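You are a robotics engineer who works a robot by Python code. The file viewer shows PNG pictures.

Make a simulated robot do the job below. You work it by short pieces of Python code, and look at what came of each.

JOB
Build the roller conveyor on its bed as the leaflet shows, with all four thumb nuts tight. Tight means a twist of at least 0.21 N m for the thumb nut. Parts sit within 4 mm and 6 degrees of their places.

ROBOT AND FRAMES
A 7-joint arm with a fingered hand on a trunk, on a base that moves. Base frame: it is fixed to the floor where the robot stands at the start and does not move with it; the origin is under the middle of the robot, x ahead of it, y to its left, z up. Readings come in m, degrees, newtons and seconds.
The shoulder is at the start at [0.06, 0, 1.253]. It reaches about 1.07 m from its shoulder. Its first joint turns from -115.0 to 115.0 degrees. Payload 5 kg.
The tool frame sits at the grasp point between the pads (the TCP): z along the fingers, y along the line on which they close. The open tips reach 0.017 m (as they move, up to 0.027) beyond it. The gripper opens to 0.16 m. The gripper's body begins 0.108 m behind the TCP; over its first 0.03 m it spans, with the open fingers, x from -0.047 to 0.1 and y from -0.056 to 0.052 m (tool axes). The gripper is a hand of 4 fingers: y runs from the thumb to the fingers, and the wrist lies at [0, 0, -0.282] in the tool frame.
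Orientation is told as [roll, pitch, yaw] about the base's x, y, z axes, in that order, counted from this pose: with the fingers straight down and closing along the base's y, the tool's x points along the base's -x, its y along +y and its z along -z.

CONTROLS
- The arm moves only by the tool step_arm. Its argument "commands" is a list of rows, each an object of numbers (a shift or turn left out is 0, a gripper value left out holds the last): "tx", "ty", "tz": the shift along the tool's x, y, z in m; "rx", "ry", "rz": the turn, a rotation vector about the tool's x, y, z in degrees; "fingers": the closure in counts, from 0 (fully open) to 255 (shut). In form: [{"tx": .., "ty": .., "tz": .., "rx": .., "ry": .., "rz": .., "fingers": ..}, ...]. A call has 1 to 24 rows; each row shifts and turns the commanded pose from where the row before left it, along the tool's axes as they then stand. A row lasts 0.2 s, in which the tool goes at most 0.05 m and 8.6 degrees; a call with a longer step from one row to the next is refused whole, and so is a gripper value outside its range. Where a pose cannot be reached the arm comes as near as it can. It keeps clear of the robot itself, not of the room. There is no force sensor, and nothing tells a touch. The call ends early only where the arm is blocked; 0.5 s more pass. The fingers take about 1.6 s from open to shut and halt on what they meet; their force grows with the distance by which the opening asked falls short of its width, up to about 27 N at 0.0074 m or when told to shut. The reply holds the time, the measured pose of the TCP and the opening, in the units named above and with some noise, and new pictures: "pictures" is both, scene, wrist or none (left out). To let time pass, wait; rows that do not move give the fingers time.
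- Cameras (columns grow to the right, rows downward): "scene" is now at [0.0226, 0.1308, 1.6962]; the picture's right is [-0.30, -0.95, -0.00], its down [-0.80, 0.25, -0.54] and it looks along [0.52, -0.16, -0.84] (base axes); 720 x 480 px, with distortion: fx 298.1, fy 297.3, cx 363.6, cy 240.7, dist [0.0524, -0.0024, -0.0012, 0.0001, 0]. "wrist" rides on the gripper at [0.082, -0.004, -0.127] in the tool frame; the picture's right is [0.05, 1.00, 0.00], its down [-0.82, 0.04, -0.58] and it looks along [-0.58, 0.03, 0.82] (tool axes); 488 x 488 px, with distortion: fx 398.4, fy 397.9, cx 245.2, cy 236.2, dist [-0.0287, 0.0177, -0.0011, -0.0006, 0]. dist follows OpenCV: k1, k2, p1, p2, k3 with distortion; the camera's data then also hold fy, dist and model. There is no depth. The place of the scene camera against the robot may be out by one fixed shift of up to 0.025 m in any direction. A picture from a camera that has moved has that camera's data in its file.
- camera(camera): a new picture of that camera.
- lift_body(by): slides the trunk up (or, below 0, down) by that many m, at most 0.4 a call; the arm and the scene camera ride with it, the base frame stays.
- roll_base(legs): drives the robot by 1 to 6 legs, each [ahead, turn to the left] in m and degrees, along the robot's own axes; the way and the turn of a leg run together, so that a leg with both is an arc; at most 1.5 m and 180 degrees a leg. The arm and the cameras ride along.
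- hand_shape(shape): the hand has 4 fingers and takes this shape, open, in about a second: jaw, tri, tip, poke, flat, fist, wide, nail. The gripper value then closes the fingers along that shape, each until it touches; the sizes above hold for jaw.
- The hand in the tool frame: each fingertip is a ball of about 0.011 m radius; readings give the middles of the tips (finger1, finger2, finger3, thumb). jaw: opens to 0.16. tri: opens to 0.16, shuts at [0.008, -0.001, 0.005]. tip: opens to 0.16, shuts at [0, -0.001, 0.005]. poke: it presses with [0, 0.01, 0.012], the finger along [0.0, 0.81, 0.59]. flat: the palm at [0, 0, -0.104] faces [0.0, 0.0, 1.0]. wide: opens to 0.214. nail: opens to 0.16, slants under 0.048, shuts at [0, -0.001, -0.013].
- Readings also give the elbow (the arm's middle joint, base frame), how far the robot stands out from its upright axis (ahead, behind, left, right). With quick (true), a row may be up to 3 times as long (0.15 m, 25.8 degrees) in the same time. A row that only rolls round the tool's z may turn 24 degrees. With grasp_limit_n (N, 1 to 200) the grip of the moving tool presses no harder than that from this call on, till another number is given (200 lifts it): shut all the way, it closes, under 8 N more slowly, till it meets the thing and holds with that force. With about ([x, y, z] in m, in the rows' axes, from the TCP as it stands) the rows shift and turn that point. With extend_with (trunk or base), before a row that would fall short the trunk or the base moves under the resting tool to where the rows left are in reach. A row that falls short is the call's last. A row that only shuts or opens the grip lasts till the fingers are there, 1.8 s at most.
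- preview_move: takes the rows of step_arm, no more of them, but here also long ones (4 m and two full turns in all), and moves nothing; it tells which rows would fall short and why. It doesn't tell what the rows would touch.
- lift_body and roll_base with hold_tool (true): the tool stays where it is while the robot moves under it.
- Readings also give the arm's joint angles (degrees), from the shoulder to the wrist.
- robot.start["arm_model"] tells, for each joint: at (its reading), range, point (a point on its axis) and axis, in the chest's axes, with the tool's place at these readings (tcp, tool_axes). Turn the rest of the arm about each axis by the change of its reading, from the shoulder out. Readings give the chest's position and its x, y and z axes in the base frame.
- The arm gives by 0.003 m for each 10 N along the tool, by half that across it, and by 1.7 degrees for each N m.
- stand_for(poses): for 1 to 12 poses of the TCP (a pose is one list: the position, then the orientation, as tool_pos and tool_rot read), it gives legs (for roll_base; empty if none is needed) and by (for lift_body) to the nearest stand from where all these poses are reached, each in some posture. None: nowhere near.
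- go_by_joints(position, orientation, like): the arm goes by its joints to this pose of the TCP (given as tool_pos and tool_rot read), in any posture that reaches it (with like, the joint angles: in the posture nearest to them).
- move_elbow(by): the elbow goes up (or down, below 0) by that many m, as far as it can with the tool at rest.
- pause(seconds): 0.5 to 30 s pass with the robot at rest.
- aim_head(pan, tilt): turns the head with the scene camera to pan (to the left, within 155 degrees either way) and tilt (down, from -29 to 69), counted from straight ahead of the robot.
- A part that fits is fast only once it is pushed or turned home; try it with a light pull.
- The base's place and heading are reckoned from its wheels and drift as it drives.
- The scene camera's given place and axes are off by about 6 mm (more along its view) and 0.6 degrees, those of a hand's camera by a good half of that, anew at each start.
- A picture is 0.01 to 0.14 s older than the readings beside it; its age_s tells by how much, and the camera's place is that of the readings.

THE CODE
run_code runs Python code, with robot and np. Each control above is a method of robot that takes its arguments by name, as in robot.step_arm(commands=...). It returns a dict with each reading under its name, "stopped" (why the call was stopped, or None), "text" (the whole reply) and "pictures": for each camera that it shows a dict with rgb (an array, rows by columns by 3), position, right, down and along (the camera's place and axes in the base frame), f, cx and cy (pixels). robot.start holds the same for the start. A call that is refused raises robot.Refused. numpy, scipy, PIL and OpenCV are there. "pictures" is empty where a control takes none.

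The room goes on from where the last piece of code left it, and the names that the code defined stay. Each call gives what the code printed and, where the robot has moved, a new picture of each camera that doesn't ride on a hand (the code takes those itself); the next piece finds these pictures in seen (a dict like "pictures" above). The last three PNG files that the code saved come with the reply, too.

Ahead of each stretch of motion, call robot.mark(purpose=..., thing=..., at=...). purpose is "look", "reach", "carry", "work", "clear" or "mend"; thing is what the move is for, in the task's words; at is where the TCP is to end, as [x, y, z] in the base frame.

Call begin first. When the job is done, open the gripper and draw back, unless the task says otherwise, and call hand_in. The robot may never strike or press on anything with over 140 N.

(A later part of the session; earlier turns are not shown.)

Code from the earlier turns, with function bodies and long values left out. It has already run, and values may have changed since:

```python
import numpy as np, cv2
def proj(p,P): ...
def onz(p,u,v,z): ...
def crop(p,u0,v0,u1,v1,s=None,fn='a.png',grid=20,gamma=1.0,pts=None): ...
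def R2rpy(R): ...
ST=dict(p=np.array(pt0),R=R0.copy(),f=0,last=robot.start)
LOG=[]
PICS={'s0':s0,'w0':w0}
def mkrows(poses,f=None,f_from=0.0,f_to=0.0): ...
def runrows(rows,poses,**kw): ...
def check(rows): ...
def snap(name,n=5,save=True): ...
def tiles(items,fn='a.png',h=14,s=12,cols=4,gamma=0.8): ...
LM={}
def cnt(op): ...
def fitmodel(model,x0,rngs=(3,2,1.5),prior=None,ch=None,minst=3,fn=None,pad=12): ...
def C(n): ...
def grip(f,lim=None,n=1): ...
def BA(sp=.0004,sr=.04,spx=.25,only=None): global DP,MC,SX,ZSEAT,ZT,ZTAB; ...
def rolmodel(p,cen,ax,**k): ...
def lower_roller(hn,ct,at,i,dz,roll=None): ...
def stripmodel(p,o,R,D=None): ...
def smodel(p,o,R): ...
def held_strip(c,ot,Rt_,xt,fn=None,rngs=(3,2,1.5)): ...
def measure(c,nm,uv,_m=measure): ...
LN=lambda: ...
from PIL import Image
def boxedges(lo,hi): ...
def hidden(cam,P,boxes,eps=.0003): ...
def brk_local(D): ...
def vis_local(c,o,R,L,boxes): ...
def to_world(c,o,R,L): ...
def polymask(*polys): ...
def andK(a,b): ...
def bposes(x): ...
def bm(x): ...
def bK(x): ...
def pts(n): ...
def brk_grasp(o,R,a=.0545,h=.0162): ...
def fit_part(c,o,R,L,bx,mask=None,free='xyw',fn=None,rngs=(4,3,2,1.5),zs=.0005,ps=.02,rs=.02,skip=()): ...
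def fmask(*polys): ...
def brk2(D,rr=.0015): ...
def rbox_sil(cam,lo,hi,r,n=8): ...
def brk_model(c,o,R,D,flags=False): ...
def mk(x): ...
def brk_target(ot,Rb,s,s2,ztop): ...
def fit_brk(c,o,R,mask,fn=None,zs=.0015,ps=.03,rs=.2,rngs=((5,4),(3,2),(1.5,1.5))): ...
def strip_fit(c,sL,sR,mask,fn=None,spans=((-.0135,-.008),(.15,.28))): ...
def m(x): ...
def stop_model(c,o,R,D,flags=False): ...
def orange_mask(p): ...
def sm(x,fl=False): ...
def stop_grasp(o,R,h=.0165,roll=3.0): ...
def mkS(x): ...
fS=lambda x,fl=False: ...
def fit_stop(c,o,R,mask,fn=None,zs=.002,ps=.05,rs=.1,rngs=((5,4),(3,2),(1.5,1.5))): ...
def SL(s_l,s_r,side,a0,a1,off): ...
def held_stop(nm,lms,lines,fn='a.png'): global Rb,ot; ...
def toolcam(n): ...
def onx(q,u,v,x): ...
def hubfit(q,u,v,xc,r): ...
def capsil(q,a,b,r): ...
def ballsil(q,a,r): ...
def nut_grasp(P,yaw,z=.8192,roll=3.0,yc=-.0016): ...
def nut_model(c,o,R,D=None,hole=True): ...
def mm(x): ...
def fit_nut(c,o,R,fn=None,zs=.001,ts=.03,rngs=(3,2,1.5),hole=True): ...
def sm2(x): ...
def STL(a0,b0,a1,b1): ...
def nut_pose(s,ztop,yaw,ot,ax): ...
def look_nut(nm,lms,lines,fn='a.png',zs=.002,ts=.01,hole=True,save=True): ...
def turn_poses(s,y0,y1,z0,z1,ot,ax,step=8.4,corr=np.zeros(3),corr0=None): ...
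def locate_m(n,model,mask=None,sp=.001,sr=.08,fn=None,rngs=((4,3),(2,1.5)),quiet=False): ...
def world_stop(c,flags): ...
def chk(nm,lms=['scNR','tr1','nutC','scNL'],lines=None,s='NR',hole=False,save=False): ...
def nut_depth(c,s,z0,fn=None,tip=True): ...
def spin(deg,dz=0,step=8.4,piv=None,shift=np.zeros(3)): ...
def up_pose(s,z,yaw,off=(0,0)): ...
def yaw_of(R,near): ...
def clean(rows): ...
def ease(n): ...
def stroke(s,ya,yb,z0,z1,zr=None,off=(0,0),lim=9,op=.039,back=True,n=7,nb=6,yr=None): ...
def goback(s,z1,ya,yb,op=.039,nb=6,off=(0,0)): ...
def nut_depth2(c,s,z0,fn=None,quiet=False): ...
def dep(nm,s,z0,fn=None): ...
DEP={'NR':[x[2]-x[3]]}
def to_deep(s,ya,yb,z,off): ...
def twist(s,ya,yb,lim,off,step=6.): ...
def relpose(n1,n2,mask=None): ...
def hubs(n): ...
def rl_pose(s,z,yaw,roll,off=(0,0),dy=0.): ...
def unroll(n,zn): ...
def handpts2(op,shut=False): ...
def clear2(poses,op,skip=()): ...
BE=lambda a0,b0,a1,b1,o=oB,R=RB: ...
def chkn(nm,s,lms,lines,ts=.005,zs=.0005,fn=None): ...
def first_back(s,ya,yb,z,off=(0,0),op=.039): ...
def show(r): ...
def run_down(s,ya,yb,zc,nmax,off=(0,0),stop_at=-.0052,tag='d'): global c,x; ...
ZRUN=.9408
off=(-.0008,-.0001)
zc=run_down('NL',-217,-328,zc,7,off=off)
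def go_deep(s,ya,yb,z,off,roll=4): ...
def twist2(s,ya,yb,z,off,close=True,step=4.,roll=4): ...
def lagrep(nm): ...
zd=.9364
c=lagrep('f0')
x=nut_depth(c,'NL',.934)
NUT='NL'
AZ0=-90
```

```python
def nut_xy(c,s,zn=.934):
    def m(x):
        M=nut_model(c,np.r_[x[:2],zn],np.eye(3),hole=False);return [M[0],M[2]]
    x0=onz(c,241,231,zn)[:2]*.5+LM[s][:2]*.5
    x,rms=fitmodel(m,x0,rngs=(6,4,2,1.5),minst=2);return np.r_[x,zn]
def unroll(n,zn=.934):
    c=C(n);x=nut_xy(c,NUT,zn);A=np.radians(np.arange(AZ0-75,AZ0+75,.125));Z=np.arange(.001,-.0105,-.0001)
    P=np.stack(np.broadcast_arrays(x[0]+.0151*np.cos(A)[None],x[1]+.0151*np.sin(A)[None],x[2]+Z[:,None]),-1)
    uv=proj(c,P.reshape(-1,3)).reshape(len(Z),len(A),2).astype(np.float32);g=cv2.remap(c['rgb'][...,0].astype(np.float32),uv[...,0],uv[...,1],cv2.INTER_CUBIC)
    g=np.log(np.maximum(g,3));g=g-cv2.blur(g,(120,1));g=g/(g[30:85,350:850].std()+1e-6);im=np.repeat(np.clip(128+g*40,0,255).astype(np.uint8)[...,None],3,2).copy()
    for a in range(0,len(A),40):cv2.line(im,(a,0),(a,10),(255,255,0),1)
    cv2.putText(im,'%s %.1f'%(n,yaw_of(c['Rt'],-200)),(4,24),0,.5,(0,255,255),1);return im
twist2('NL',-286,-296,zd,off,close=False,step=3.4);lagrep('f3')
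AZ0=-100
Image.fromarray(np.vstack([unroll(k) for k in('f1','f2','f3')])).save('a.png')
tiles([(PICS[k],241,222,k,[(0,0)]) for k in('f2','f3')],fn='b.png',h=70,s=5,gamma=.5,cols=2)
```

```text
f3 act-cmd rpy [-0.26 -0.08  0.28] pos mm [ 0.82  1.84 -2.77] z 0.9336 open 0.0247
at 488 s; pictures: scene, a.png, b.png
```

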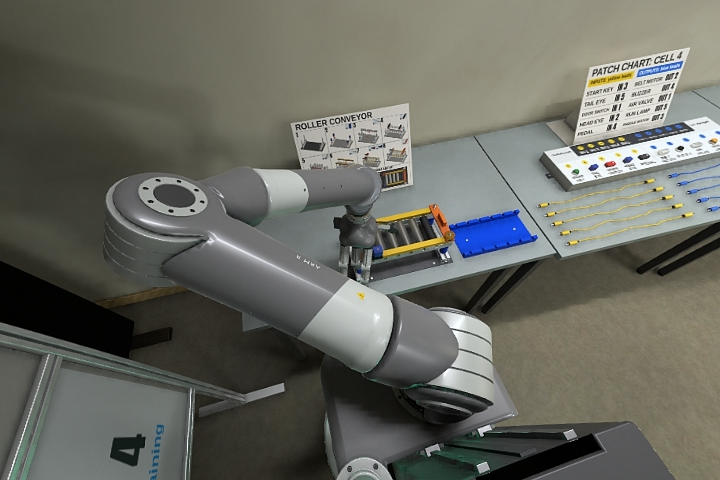

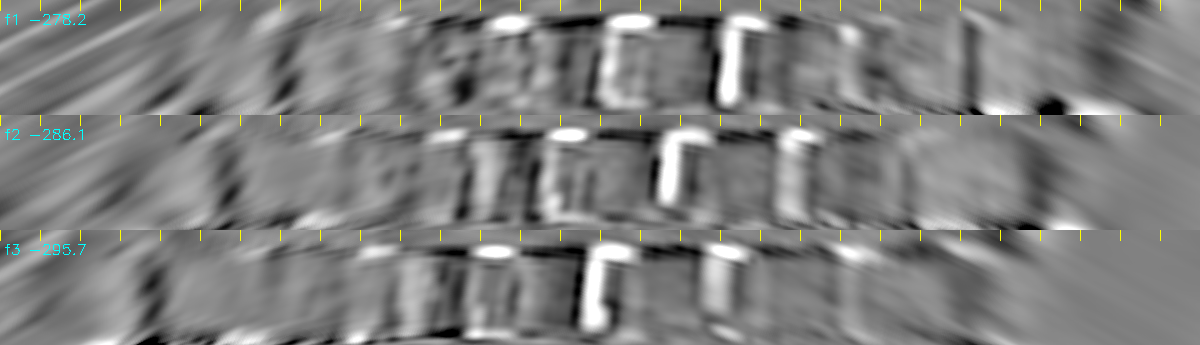

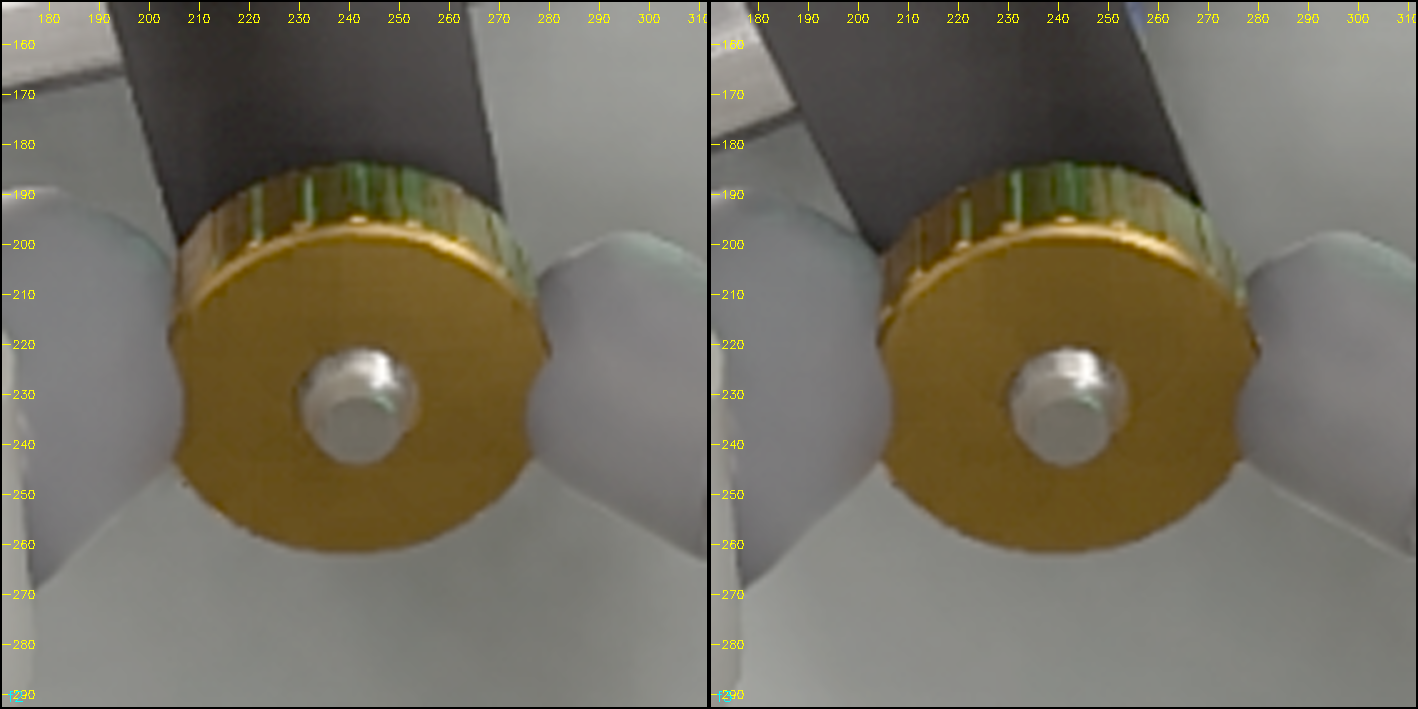

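```python
def regrip_back(s,ya,yb,z,off,roll=4,op=.039):
    n=int(np.ceil(abs(yb-ya)/8.3));z0=ST['p'][2];ps=[(ST['p'].copy(),ST['R'].copy())]+[rl_pose(s,z0+(z-z0)*k/n,ya+(yb-ya)*k/n,roll,off) for k in range(1,n+1)]
    rows=clean(mkrows(ps));rows[0]=dict(fingers=cnt(op));t=check(rows);assert t.startswith('every'),t
    return runrows(rows,ps)
off=(-.0010,-.0008);zd=.9372
regrip_back('NL',-296,-248,zd,off);lagrep('f4')
twist2('NL',-248,-256,zd,off);lagrep('f5')
names=['f4','f5']
for i,(a,b) in enumerate(((-256,-263),(-263,-270),(-270,-277))):
    twist2('NL',a,b,zd,off,close=False,step=3.6);names.append('f%d'%(6+i));lagrep(names[-1])
AZ0=-85
Image.fromarray(np.vstack([unroll(k) for k in ['f3']+names])).save('a.png')
tiles([(PICS[k],241,222,k,[(0,0)]) for k in names[1:]],fn='b.png',h=60,s=5,gamma=.5,cols=2)
```

```text
f4 act-cmd rpy [-0.06 -0.13 -0.1 ] pos mm [-0.41  1.39 -1.47] z 0.9357 open 0.0391
f5 act-cmd rpy [-0.21 -0.18  0.1 ] pos mm [ 0.3   1.54 -2.09] z 0.9351 open 0.0257
f6 act-cmd rpy [-0.2  -0.16  0.24] pos mm [ 0.94  1.05 -2.42] z 0.9348 open 0.0256
f7 act-cmd rpy [-0.12 -0.19  0.13] pos mm [ 0.44  1.08 -1.36] z 0.9358 open 0.0254
f8 act-cmd rpy [-0.14 -0.04 -0.03] pos mm [ 1.14  1.54 -2.17] z 0.935 open 0.0254
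at 496 s; pictures: scene, a.png, b.png
```

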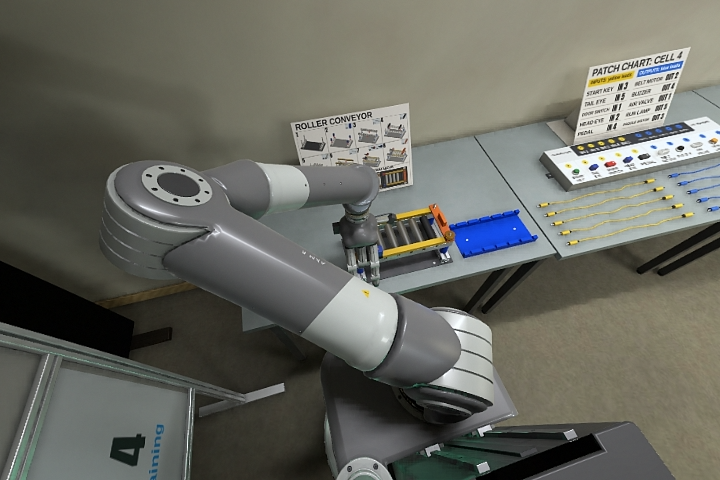

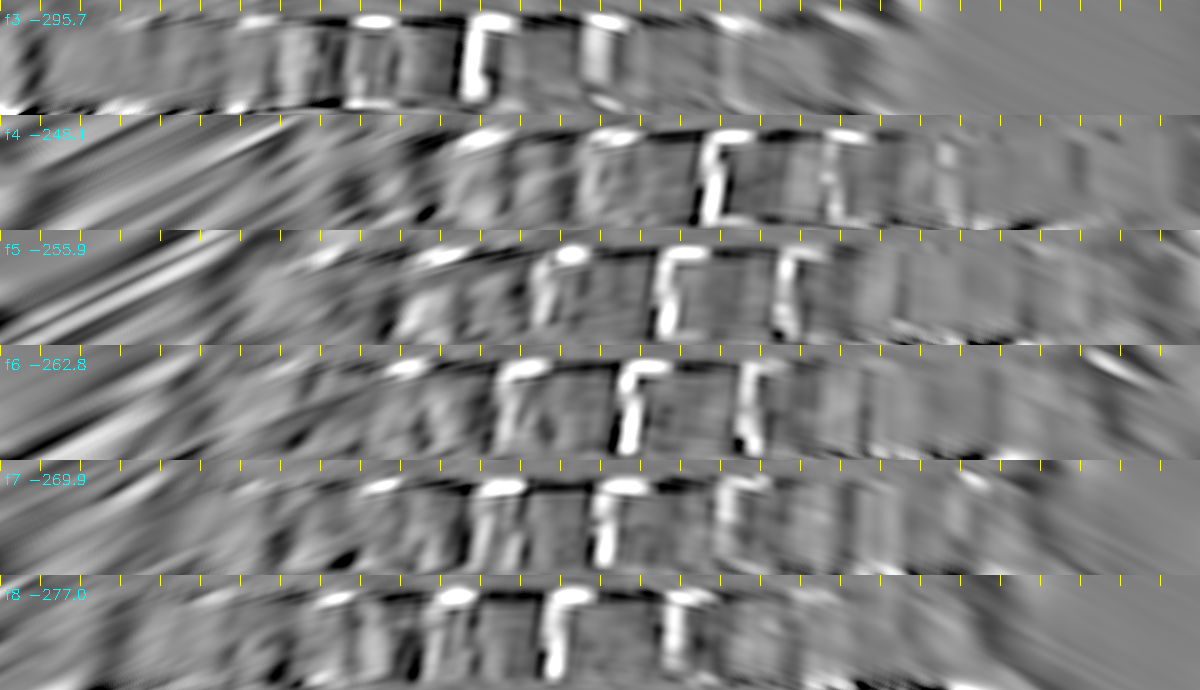

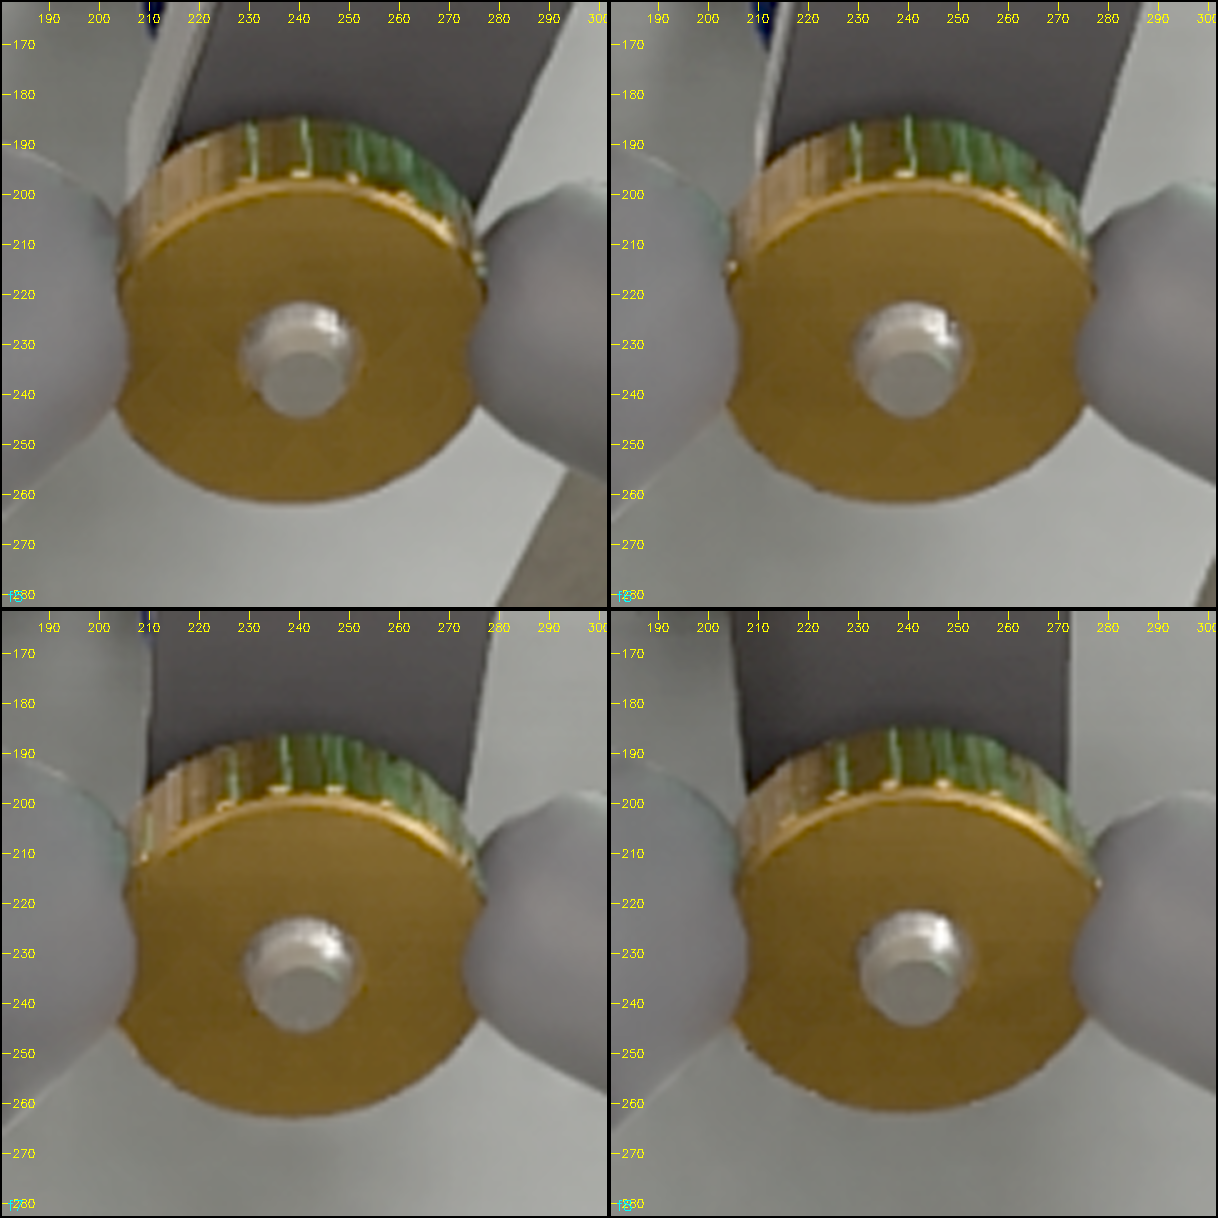

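```python
names=['f8']
for i,(a,b) in enumerate(((-277,-284),(-284,-291),(-291,-298))):
    twist2('NL',a,b,zd,off,close=False,step=3.6);names.append('f%d'%(9+i));lagrep(names[-1])
r=grip(cnt(.039));lagrep('f12');names.append('f12')
AZ0=-100
Image.fromarray(np.vstack([unroll(k) for k in names])).save('a.png')
```

```text
f9 act-cmd rpy [-0.09  0.01 -0.2 ] pos mm [ 1.05  1.66 -2.25] z 0.935 open 0.0254
f10 act-cmd rpy [-0.05  0.02 -0.12] pos mm [ 0.36  1.67 -2.5 ] z 0.9347 open 0.0254
f11 act-cmd rpy [-0.05  0.05 -0.09] pos mm [ 1.08  2.19 -2.3 ] z 0.9349 open 0.0254
[[0.03, 0.1243, -0.0143], [0.0003, 0.0304, 0.0064], [-0.0302, 0.1246, -0.0146], [0.0001, -0.0317, 0.0041]]
f12 act-cmd rpy [-0.03  0.07 -0.1 ] pos mm [ 0.42  2.01 -1.63] z 0.9356 open 0.0399
at 500 s; pictures: scene, a.png
```

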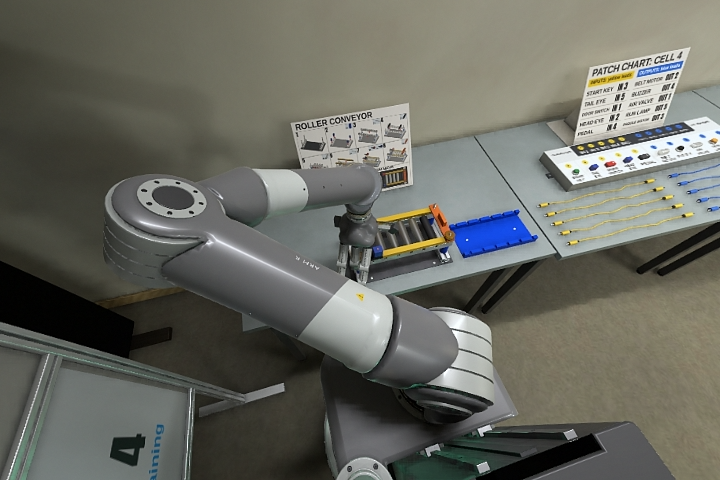

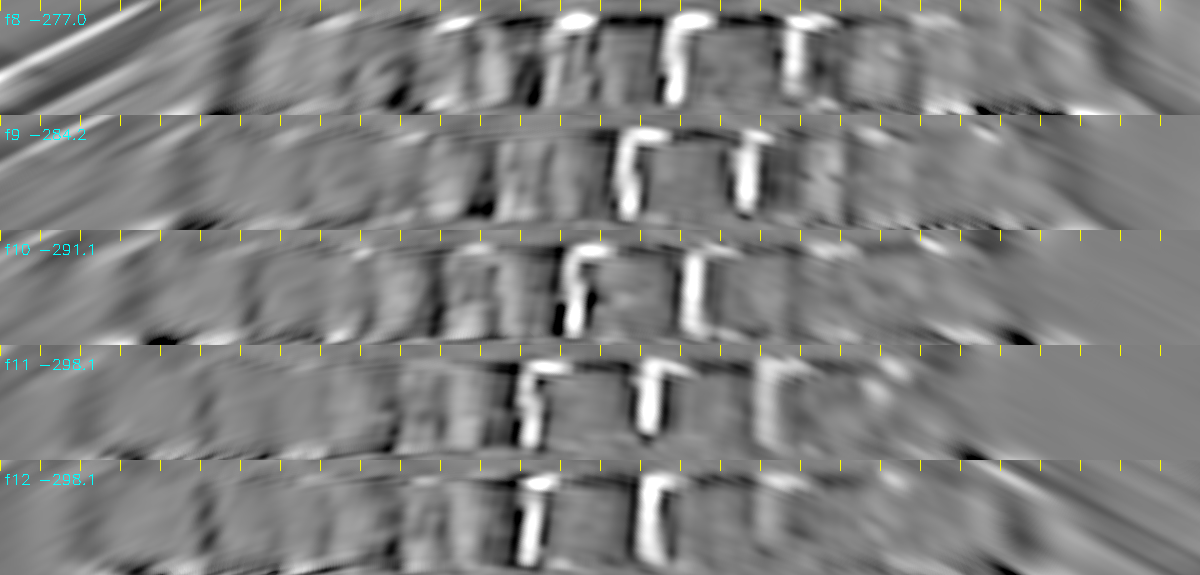

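```python
def hubs(n):
    q=toolcam(n);out=[]
    for (u,v,xc,r) in((131,225.5,.0135,.0053),(364,229.5,.011,.00444)):out.append(hubfit(q,u,v,xc,r))
    return out
for n_ in('t18k','e1','e2','e5','e8','e9','e10','t19a','f1','f2','f3','f5','f6','f7','f8','f9','f10','f11'):
    h=hubs(n_);c=C(n_);x=nut_xy(c,'NR' if n_[0]=='e' or n_=='t18k' else 'NL',{'t18k':.9386,'t19a':.9387}.get(n_,.934))
    print(n_,'thumb',(h[0]*1e3).round(2),'finger',(h[1]*1e3).round(2),'gap',round((h[1][0]-h[0][0])*1e3,2),PICS[n_]['rd']['opening'],'nut in tool',((x-c['tcp'])@c['Rt']*1e3).round(1))
tiles([(PICS[k],241,222,k,[(0,0)]) for k in('f3','f11','f12','e11')],fn='b.png',h=70,s=5,gamma=.5,cols=2)
```

```text
t18k thumb [-35.04 -18.51   5.29] finger [ 41.39 -11.86   4.45] gap 76.43 0.0253 nut in tool [-0.7  0.   3.2]
e1 thumb [-34.66 -18.42   5.32] finger [ 40.74 -11.61   4.45] gap 75.4 0.0233 nut in tool [-0.2 -0.2  2.4]
e2 thumb [-34.73 -18.39   5.32] finger [ 40.9  -11.59   4.43] gap 75.63 0.0233 nut in tool [-0.3 -0.1  1.5]
e5 thumb [-33.98 -18.69   5.34] finger [ 41.46 -11.62   4.44] gap 75.44 0.0244 nut in tool [-0.8  0.5  2.6]
e8 thumb [-34.68 -19.02   5.29] finger [ 41.02 -11.68   4.45] gap 75.7 0.0252 nut in tool [-0.5  0.2  0.8]
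e9 thumb [-34.69 -19.02   5.28] finger [ 41.18 -11.67   4.44] gap 75.87 0.0252 nut in tool [-1.4  0.4  1.5]
e10 thumb [-34.34 -19.04   5.3 ] finger [ 40.83 -11.73   4.44] gap 75.17 0.0253 nut in tool [-3.7  0.1  0.8]
t19a thumb [-34.33 -18.3    5.29] finger [ 42.3  -12.1    4.43] gap 76.63 0.026 nut in tool [-0.6  0.7  5.3]
f1 thumb [-34.25 -18.5    5.25] finger [ 41.22 -11.8    4.43] gap 75.47 0.0248 nut in tool [-0.5  0.5 -0.3]
f2 thumb [-34.24 -18.52   5.27] finger [ 41.18 -11.82   4.43] gap 75.42 0.0248 nut in tool [-0.   0.5 -0.3]
f3 thumb [-34.23 -18.52   5.27] finger [ 41.18 -11.81   4.43] gap 75.42 0.0247 nut in tool [-0.1  0.5 -0.3]
f5 thumb [-34.98 -18.64   5.24] finger [ 41.25 -11.73   4.44] gap 76.23 0.0257 nut in tool [-1.4 -0.1  1.1]
f6 thumb [-34.89 -18.64   5.25] finger [ 41.27 -11.75   4.44] gap 76.15 0.0256 nut in tool [-1.1  0.1  0.8]
f7 thumb [-34.58 -18.67   5.25] finger [ 41.18 -11.75   4.43] gap 75.76 0.0254 nut in tool [-2.4  0.1  1.9]
f8 thumb [-34.45 -18.64   5.23] finger [ 41.25 -11.74   4.43] gap 75.7 0.0254 nut in tool [-1.2  0.3  1.1]
f9 thumb [-34.41 -18.63   5.24] finger [ 41.22 -11.76   4.43] gap 75.63 0.0254 nut in tool [-0.9  0.3  1. ]
f10 thumb [-34.38 -18.67   5.26] finger [ 41.24 -11.75   4.44] gap 75.62 0.0254 nut in tool [-0.9  0.3  0.7]
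f11 thumb [-34.38 -18.67   5.26] finger [ 41.18 -11.76   4.44] gap 75.56 0.0254 nut in tool [-0.6  0.3  0.9]
at 500 s; pictures: b.png
```

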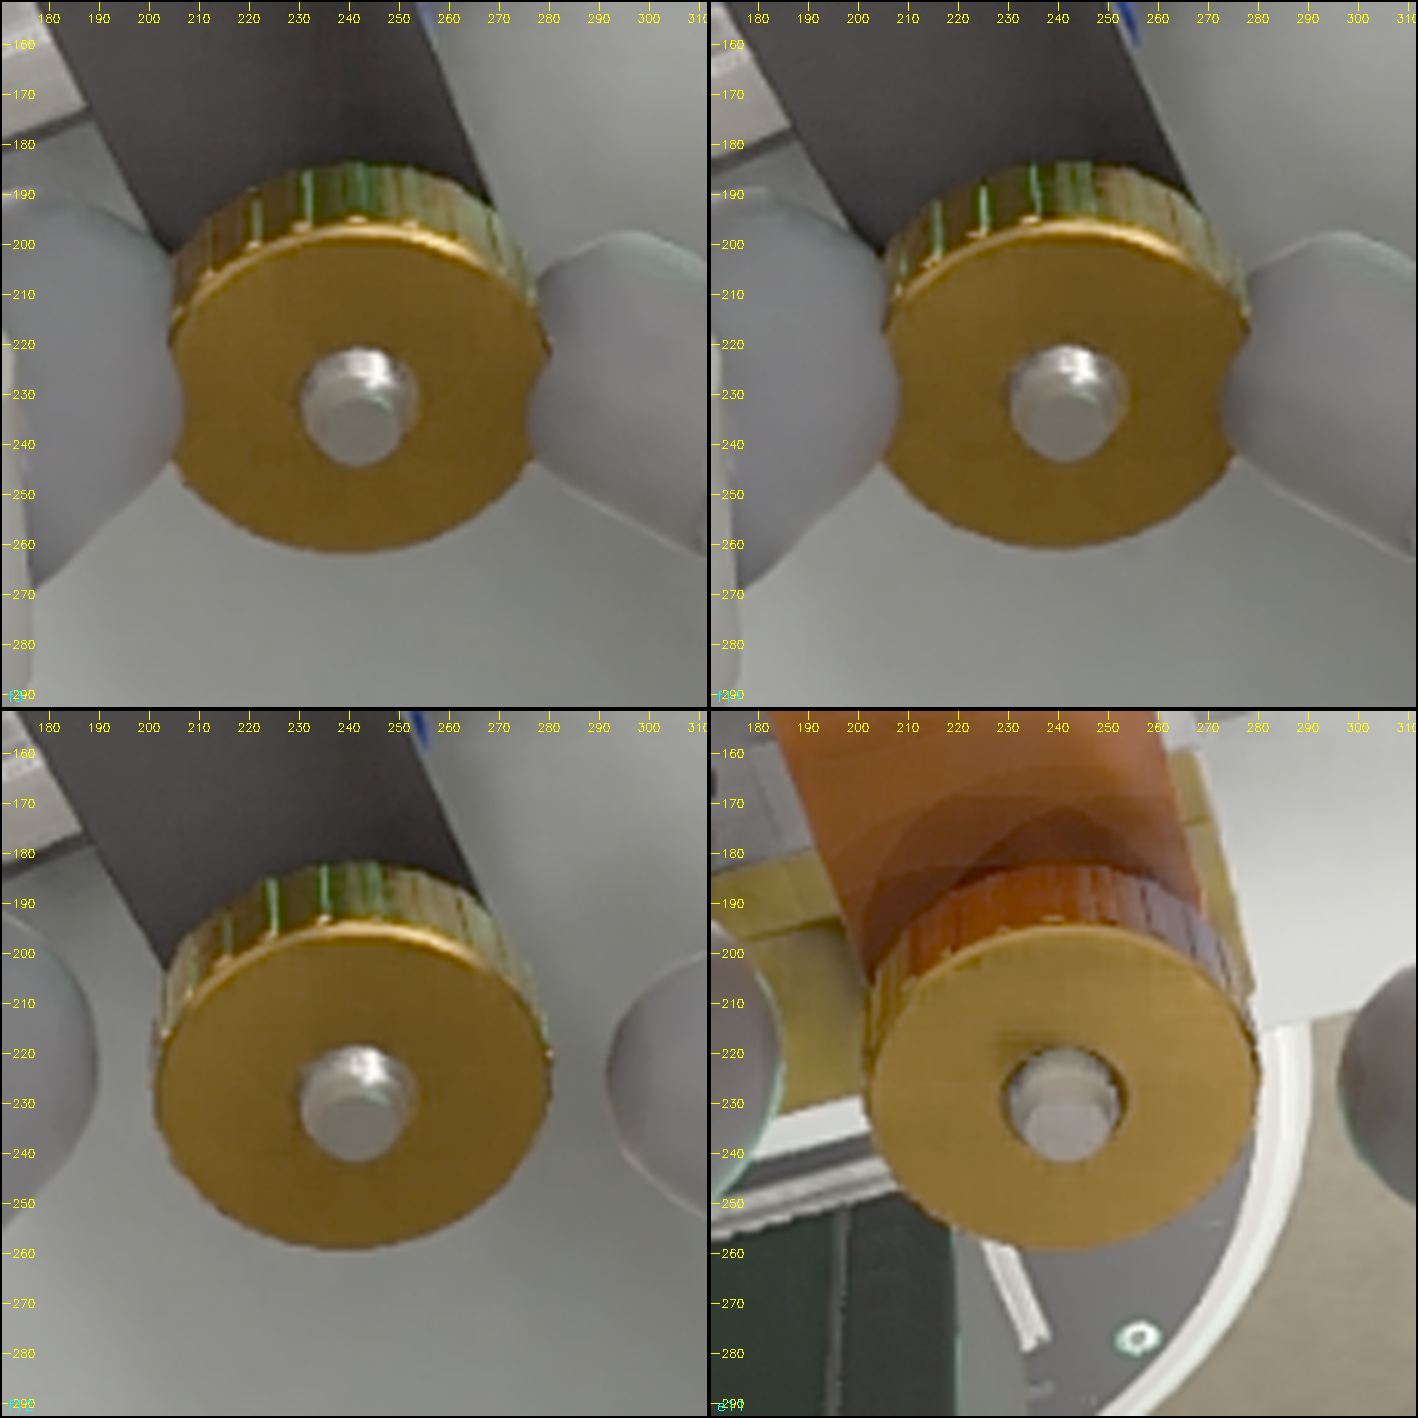

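```python
def back_open(s,ya,yb,z,off,roll=4):
    n=int(np.ceil(abs(yb-ya)/8.3));z0=ST['p'][2];ps=[rl_pose(s,z0+(z-z0)*k/n,ya+(yb-ya)*k/n,roll,off) for k in range(1,n+1)]
    return runrows(clean(mkrows(ps)),ps)
off=(-.0010,-.0014);zd=.9366
back_open('NL',-298,-249,zd,off);lagrep('f13');names=['f12','f13']
twist2('NL',-249,-261,zd,off);lagrep('f14');names.append('f14')
for i,(a,b) in enumerate(((-261,-273),(-273,-285))):
    twist2('NL',a,b,zd,off,close=False,step=4);names.append('f%d'%(15+i));lagrep(names[-1])
AZ0=-88
Image.fromarray(np.vstack([unroll(k) for k in names])).save('a.png')
print([round((lambda h:h[1][0]-h[0][0])(hubs(k))*1e3,2) for k in names[2:]])
```

```text
f13 act-cmd rpy [-0.22  0.07  0.02] pos mm [ 1.9   1.04 -1.42] z 0.9352 open 0.04
f14 act-cmd rpy [-0.36 -0.04  0.1 ] pos mm [ 1.3   0.77 -2.25] z 0.9343 open 0.0257
f15 act-cmd rpy [-0.36  0.05  0.29] pos mm [ 0.68  0.52 -2.2 ] z 0.9344 open 0.0257
f16 act-cmd rpy [-0.07  0.1   0.18] pos mm [ 0.61  0.65 -2.49] z 0.9341 open 0.0258
[np.float64(75.83), np.float64(75.87), np.float64(75.97)]
at 506 s; pictures: scene, a.png
```

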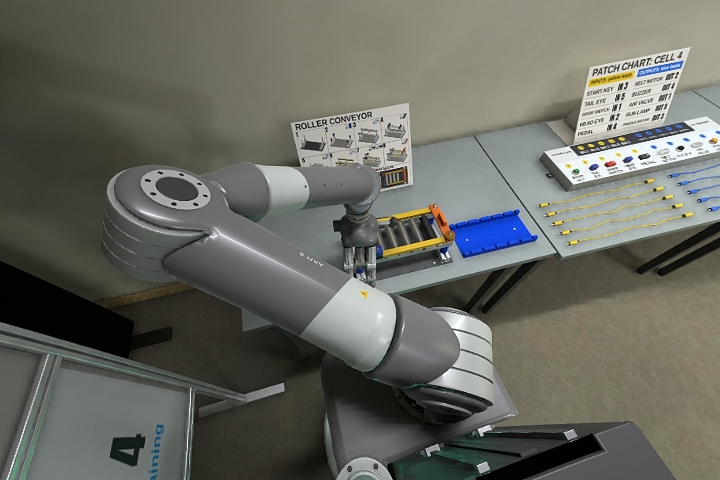

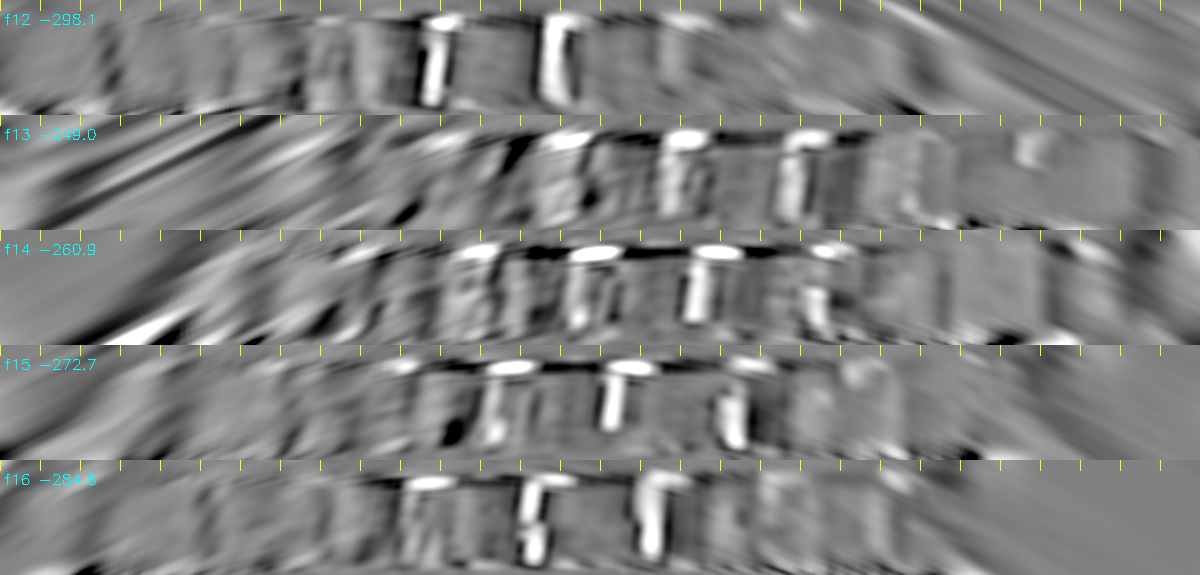

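```python
twist2('NL',-285,-299,zd,off,close=False,step=7)
def out_deep(s,ya,yb,z,off,op=.039):
    z0=ST['p'][2];ps=[(ST['p'].copy(),ST['R'].copy()),rl_pose(s,z0+(z-z0)*.5,ya+7.5,2,off),up_pose(s,z,ya+15.5,off)]
    ps+=[up_pose(s,z,ya+15.5+(yb-ya-15.5)*t,off) for t in ease(4)]
    rows=clean(mkrows(ps));rows[0]=dict(fingers=cnt(op));t=check(rows);assert t.startswith('every'),t
    return runrows(rows,ps)
off=(-.0008,-.0006);ZRUN=.9400
out_deep('NL',-299,-217,.9412,off)
c,x=dep('d19b','NL',ZT-.0039,fn='a.png');print(c['tcp']);DEP['NL'].append(x[2]-x[3])
```

```text
nut top over tip mm -3.61 axis off mm [-0.4   1.24] rms 0.22
  nut in tool [-1.02 -0.18  6.31] cmd-act [-1.1  -1.09  0.78]
[0.4585 0.0217 0.9404]
at 510 s; pictures: scene, a.png
```

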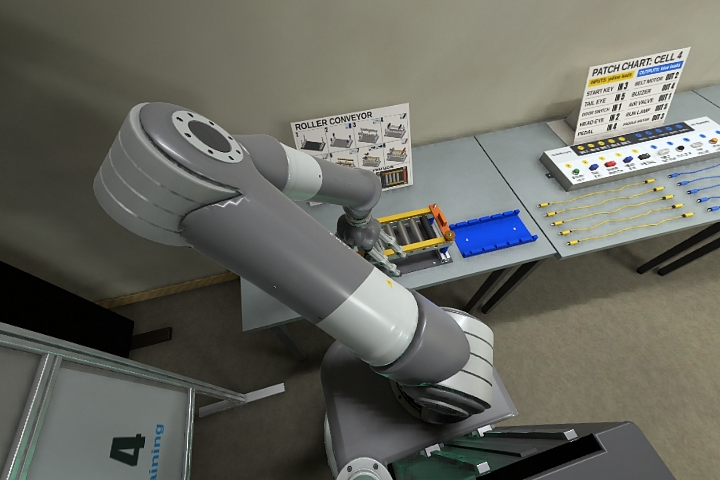

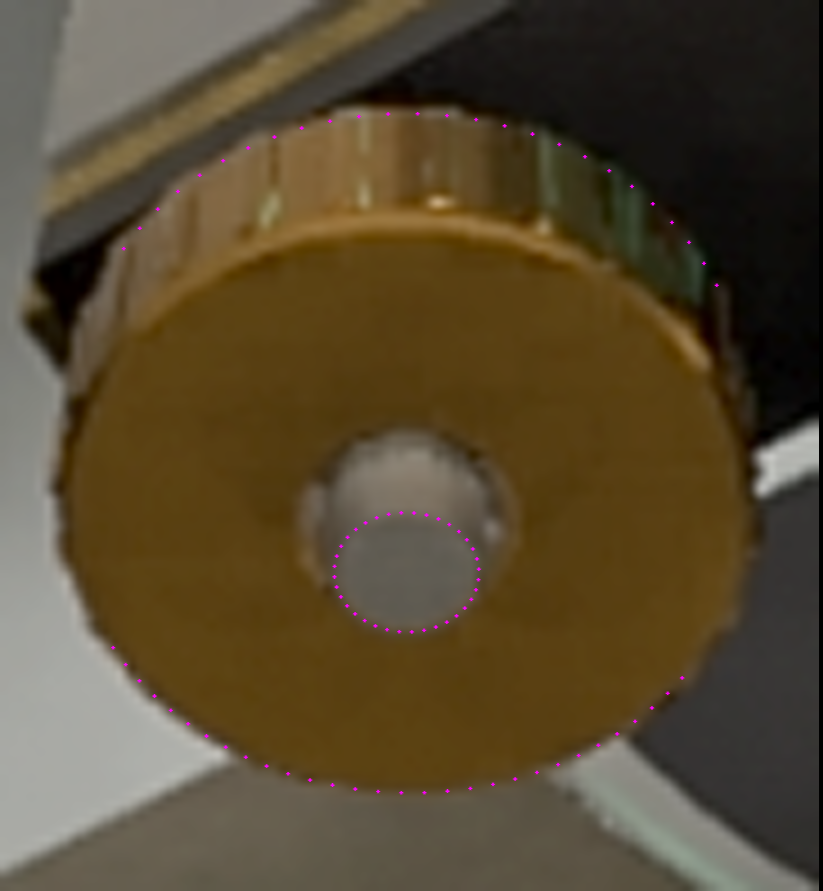

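```python
from PIL import Image
w=robot.camera(camera='wrist');s_=robot.camera(camera='scene')
Image.fromarray(w['pictures']['wrist']['rgb']).resize((976,976),Image.LANCZOS).save('w.png')
Image.fromarray(s_['pictures']['scene']['rgb']).resize((1440,960),Image.LANCZOS).save('s.png')
print(w['text'])
print(ST['p'],R2rpy(ST['R']),ST['f'])
print(LOG[-1])
```

```text
taken
[0.4574 0.0207 0.9412] [  0.   0. 143.] 192.84375
clock: 509.7
tool_pos: [0.4584, 0.0212, 0.9398]
tool_rot: [-0.1, 0.1, 143.2]
opening: 0.039
shape: tip
fingertips: [[0.0293, 0.1254, -0.0156], [0.0007, 0.0309, 0.0058], [-0.03, 0.1237, -0.0142], [0.0002, -0.0323, 0.0039]]
joint angles: [-58.1, 48.1, -61.2, 134.3, 57.6, 50.9, 56.2]
elbow: [0.2746, 0.2368, 1.4959]
joints allow a turn about the tool's z of: [140.0, -340.0]
trunk travel left (down, up): [-0.862, 0.128]
robot x, y, heading: [0.0248, -0.0019, -0.1]
stands out: [0.529, 0.302, 0.345, 0.345]
chest position: [0.0251, -0.0002, 1.2528]
chest axes: [[1.0, -0.0037, 0.0], [0.0037, 1.0, 0.0001], [0.0, -0.0001, 1.0]]
head pan, tilt: [-17.3, 57.2]
at 510 s; pictures: w.png, s.png
```

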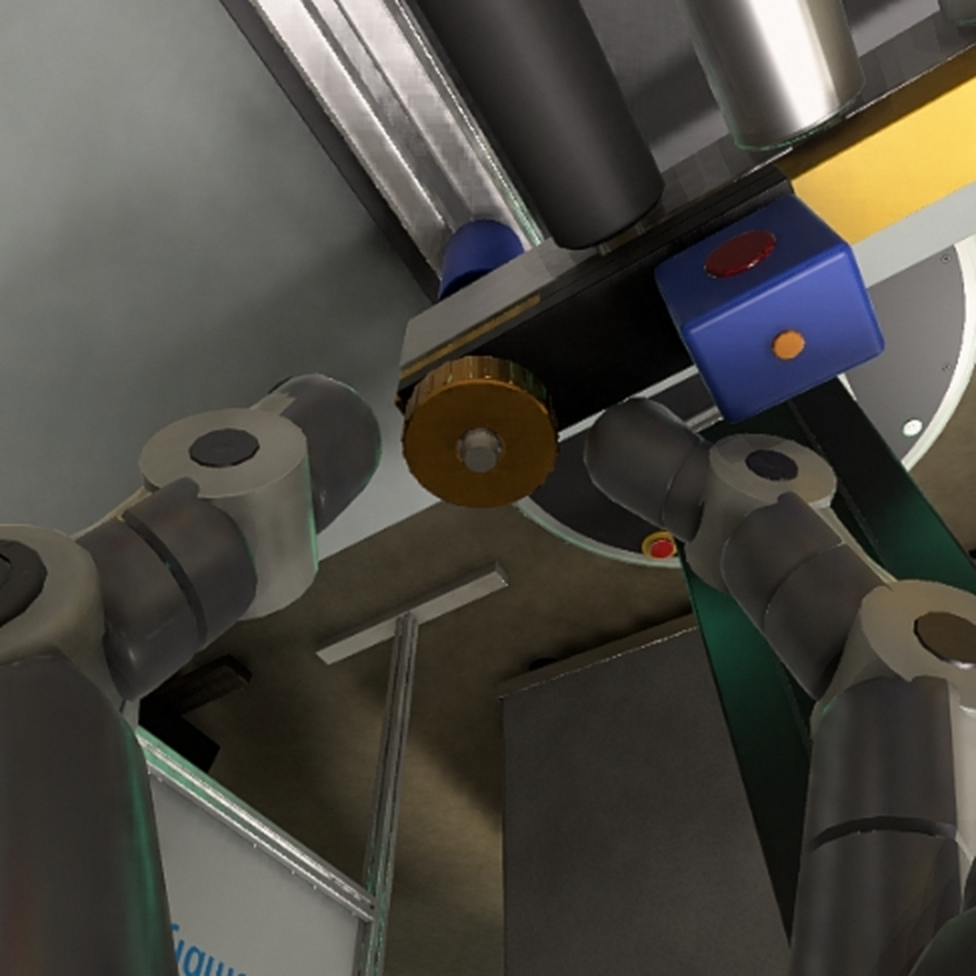

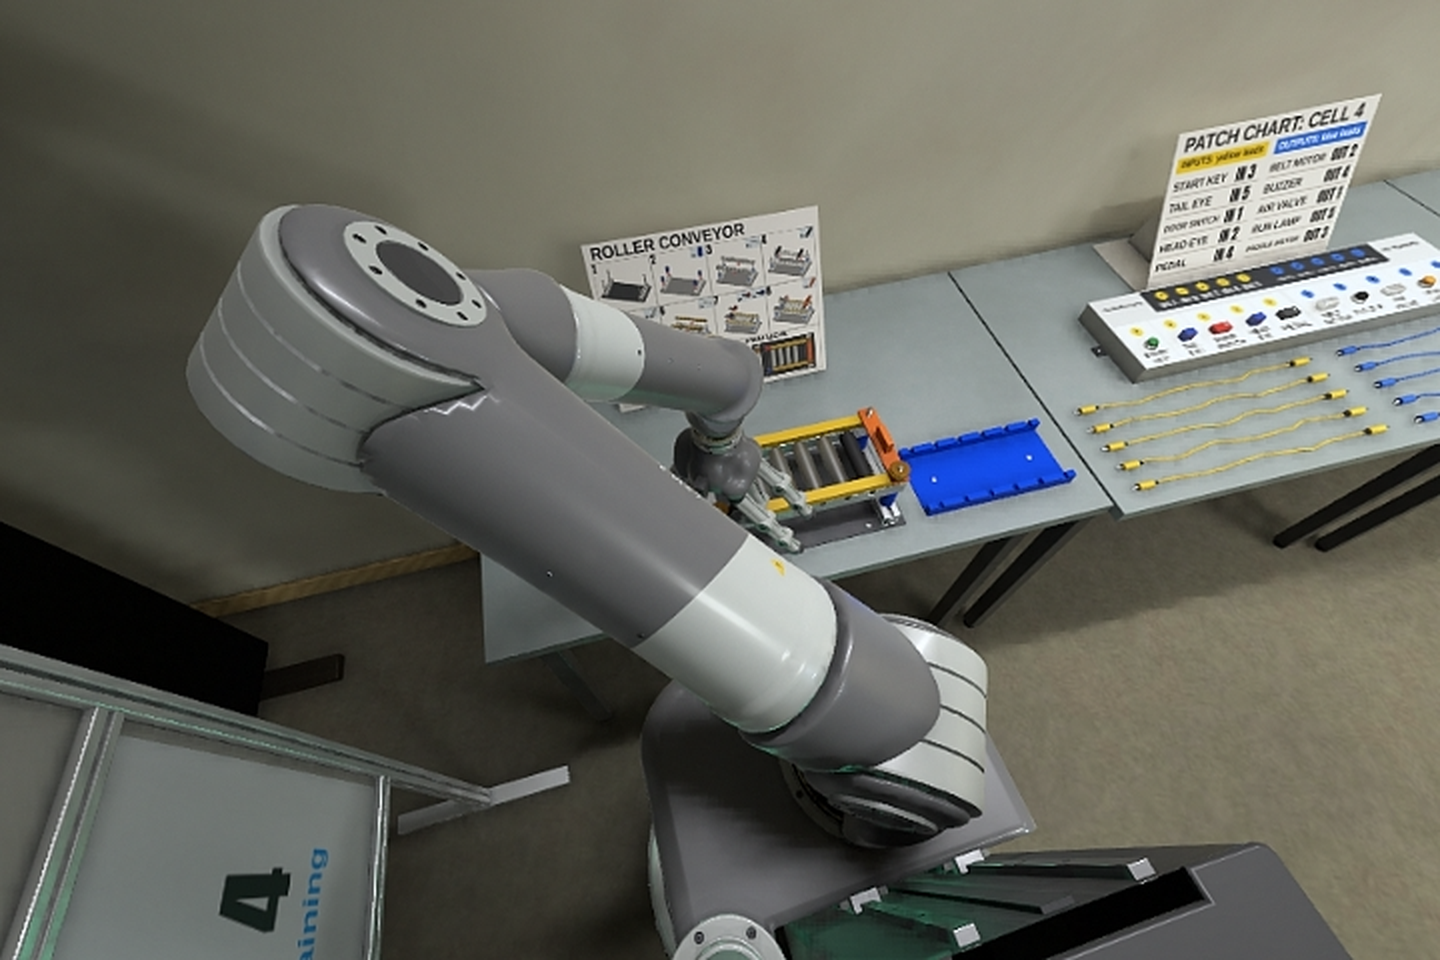

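```python
robot.mark(purpose='work',thing='thumb nut',at=[0.4582,0.0213,0.940])
snap('nl_b4',n=10,save=False)
zc=run_down('NL',-217,-328,.9408,1,off=off)
print(np.round(np.array(DEP['NL'])*1e3,2))
crop(C('dNL%d'%(len(DEP['NL'])-1)),170,150,320,300,fn='b.png')
crop(C('nl_b4'),170,150,320,300,fn='c.png')
```

```text
nut top over tip mm -3.87 axis off mm [-1.09  1.18] rms 0.22
  nut in tool [-0.71  0.63  4.52] cmd-act [-0.64 -1.86  2.51]
  t 514.8 advance 0.26 tcp z 0.9383 chest 1.2543
[ 1.31  1.06  0.73  0.24 -0.13 -0.48 -0.74 -1.23 -1.53 -1.82 -2.22 -2.65 -3.05 -3.4  -3.61 -3.87]
at 515 s; pictures: scene, a.png, b.png, c.png
```

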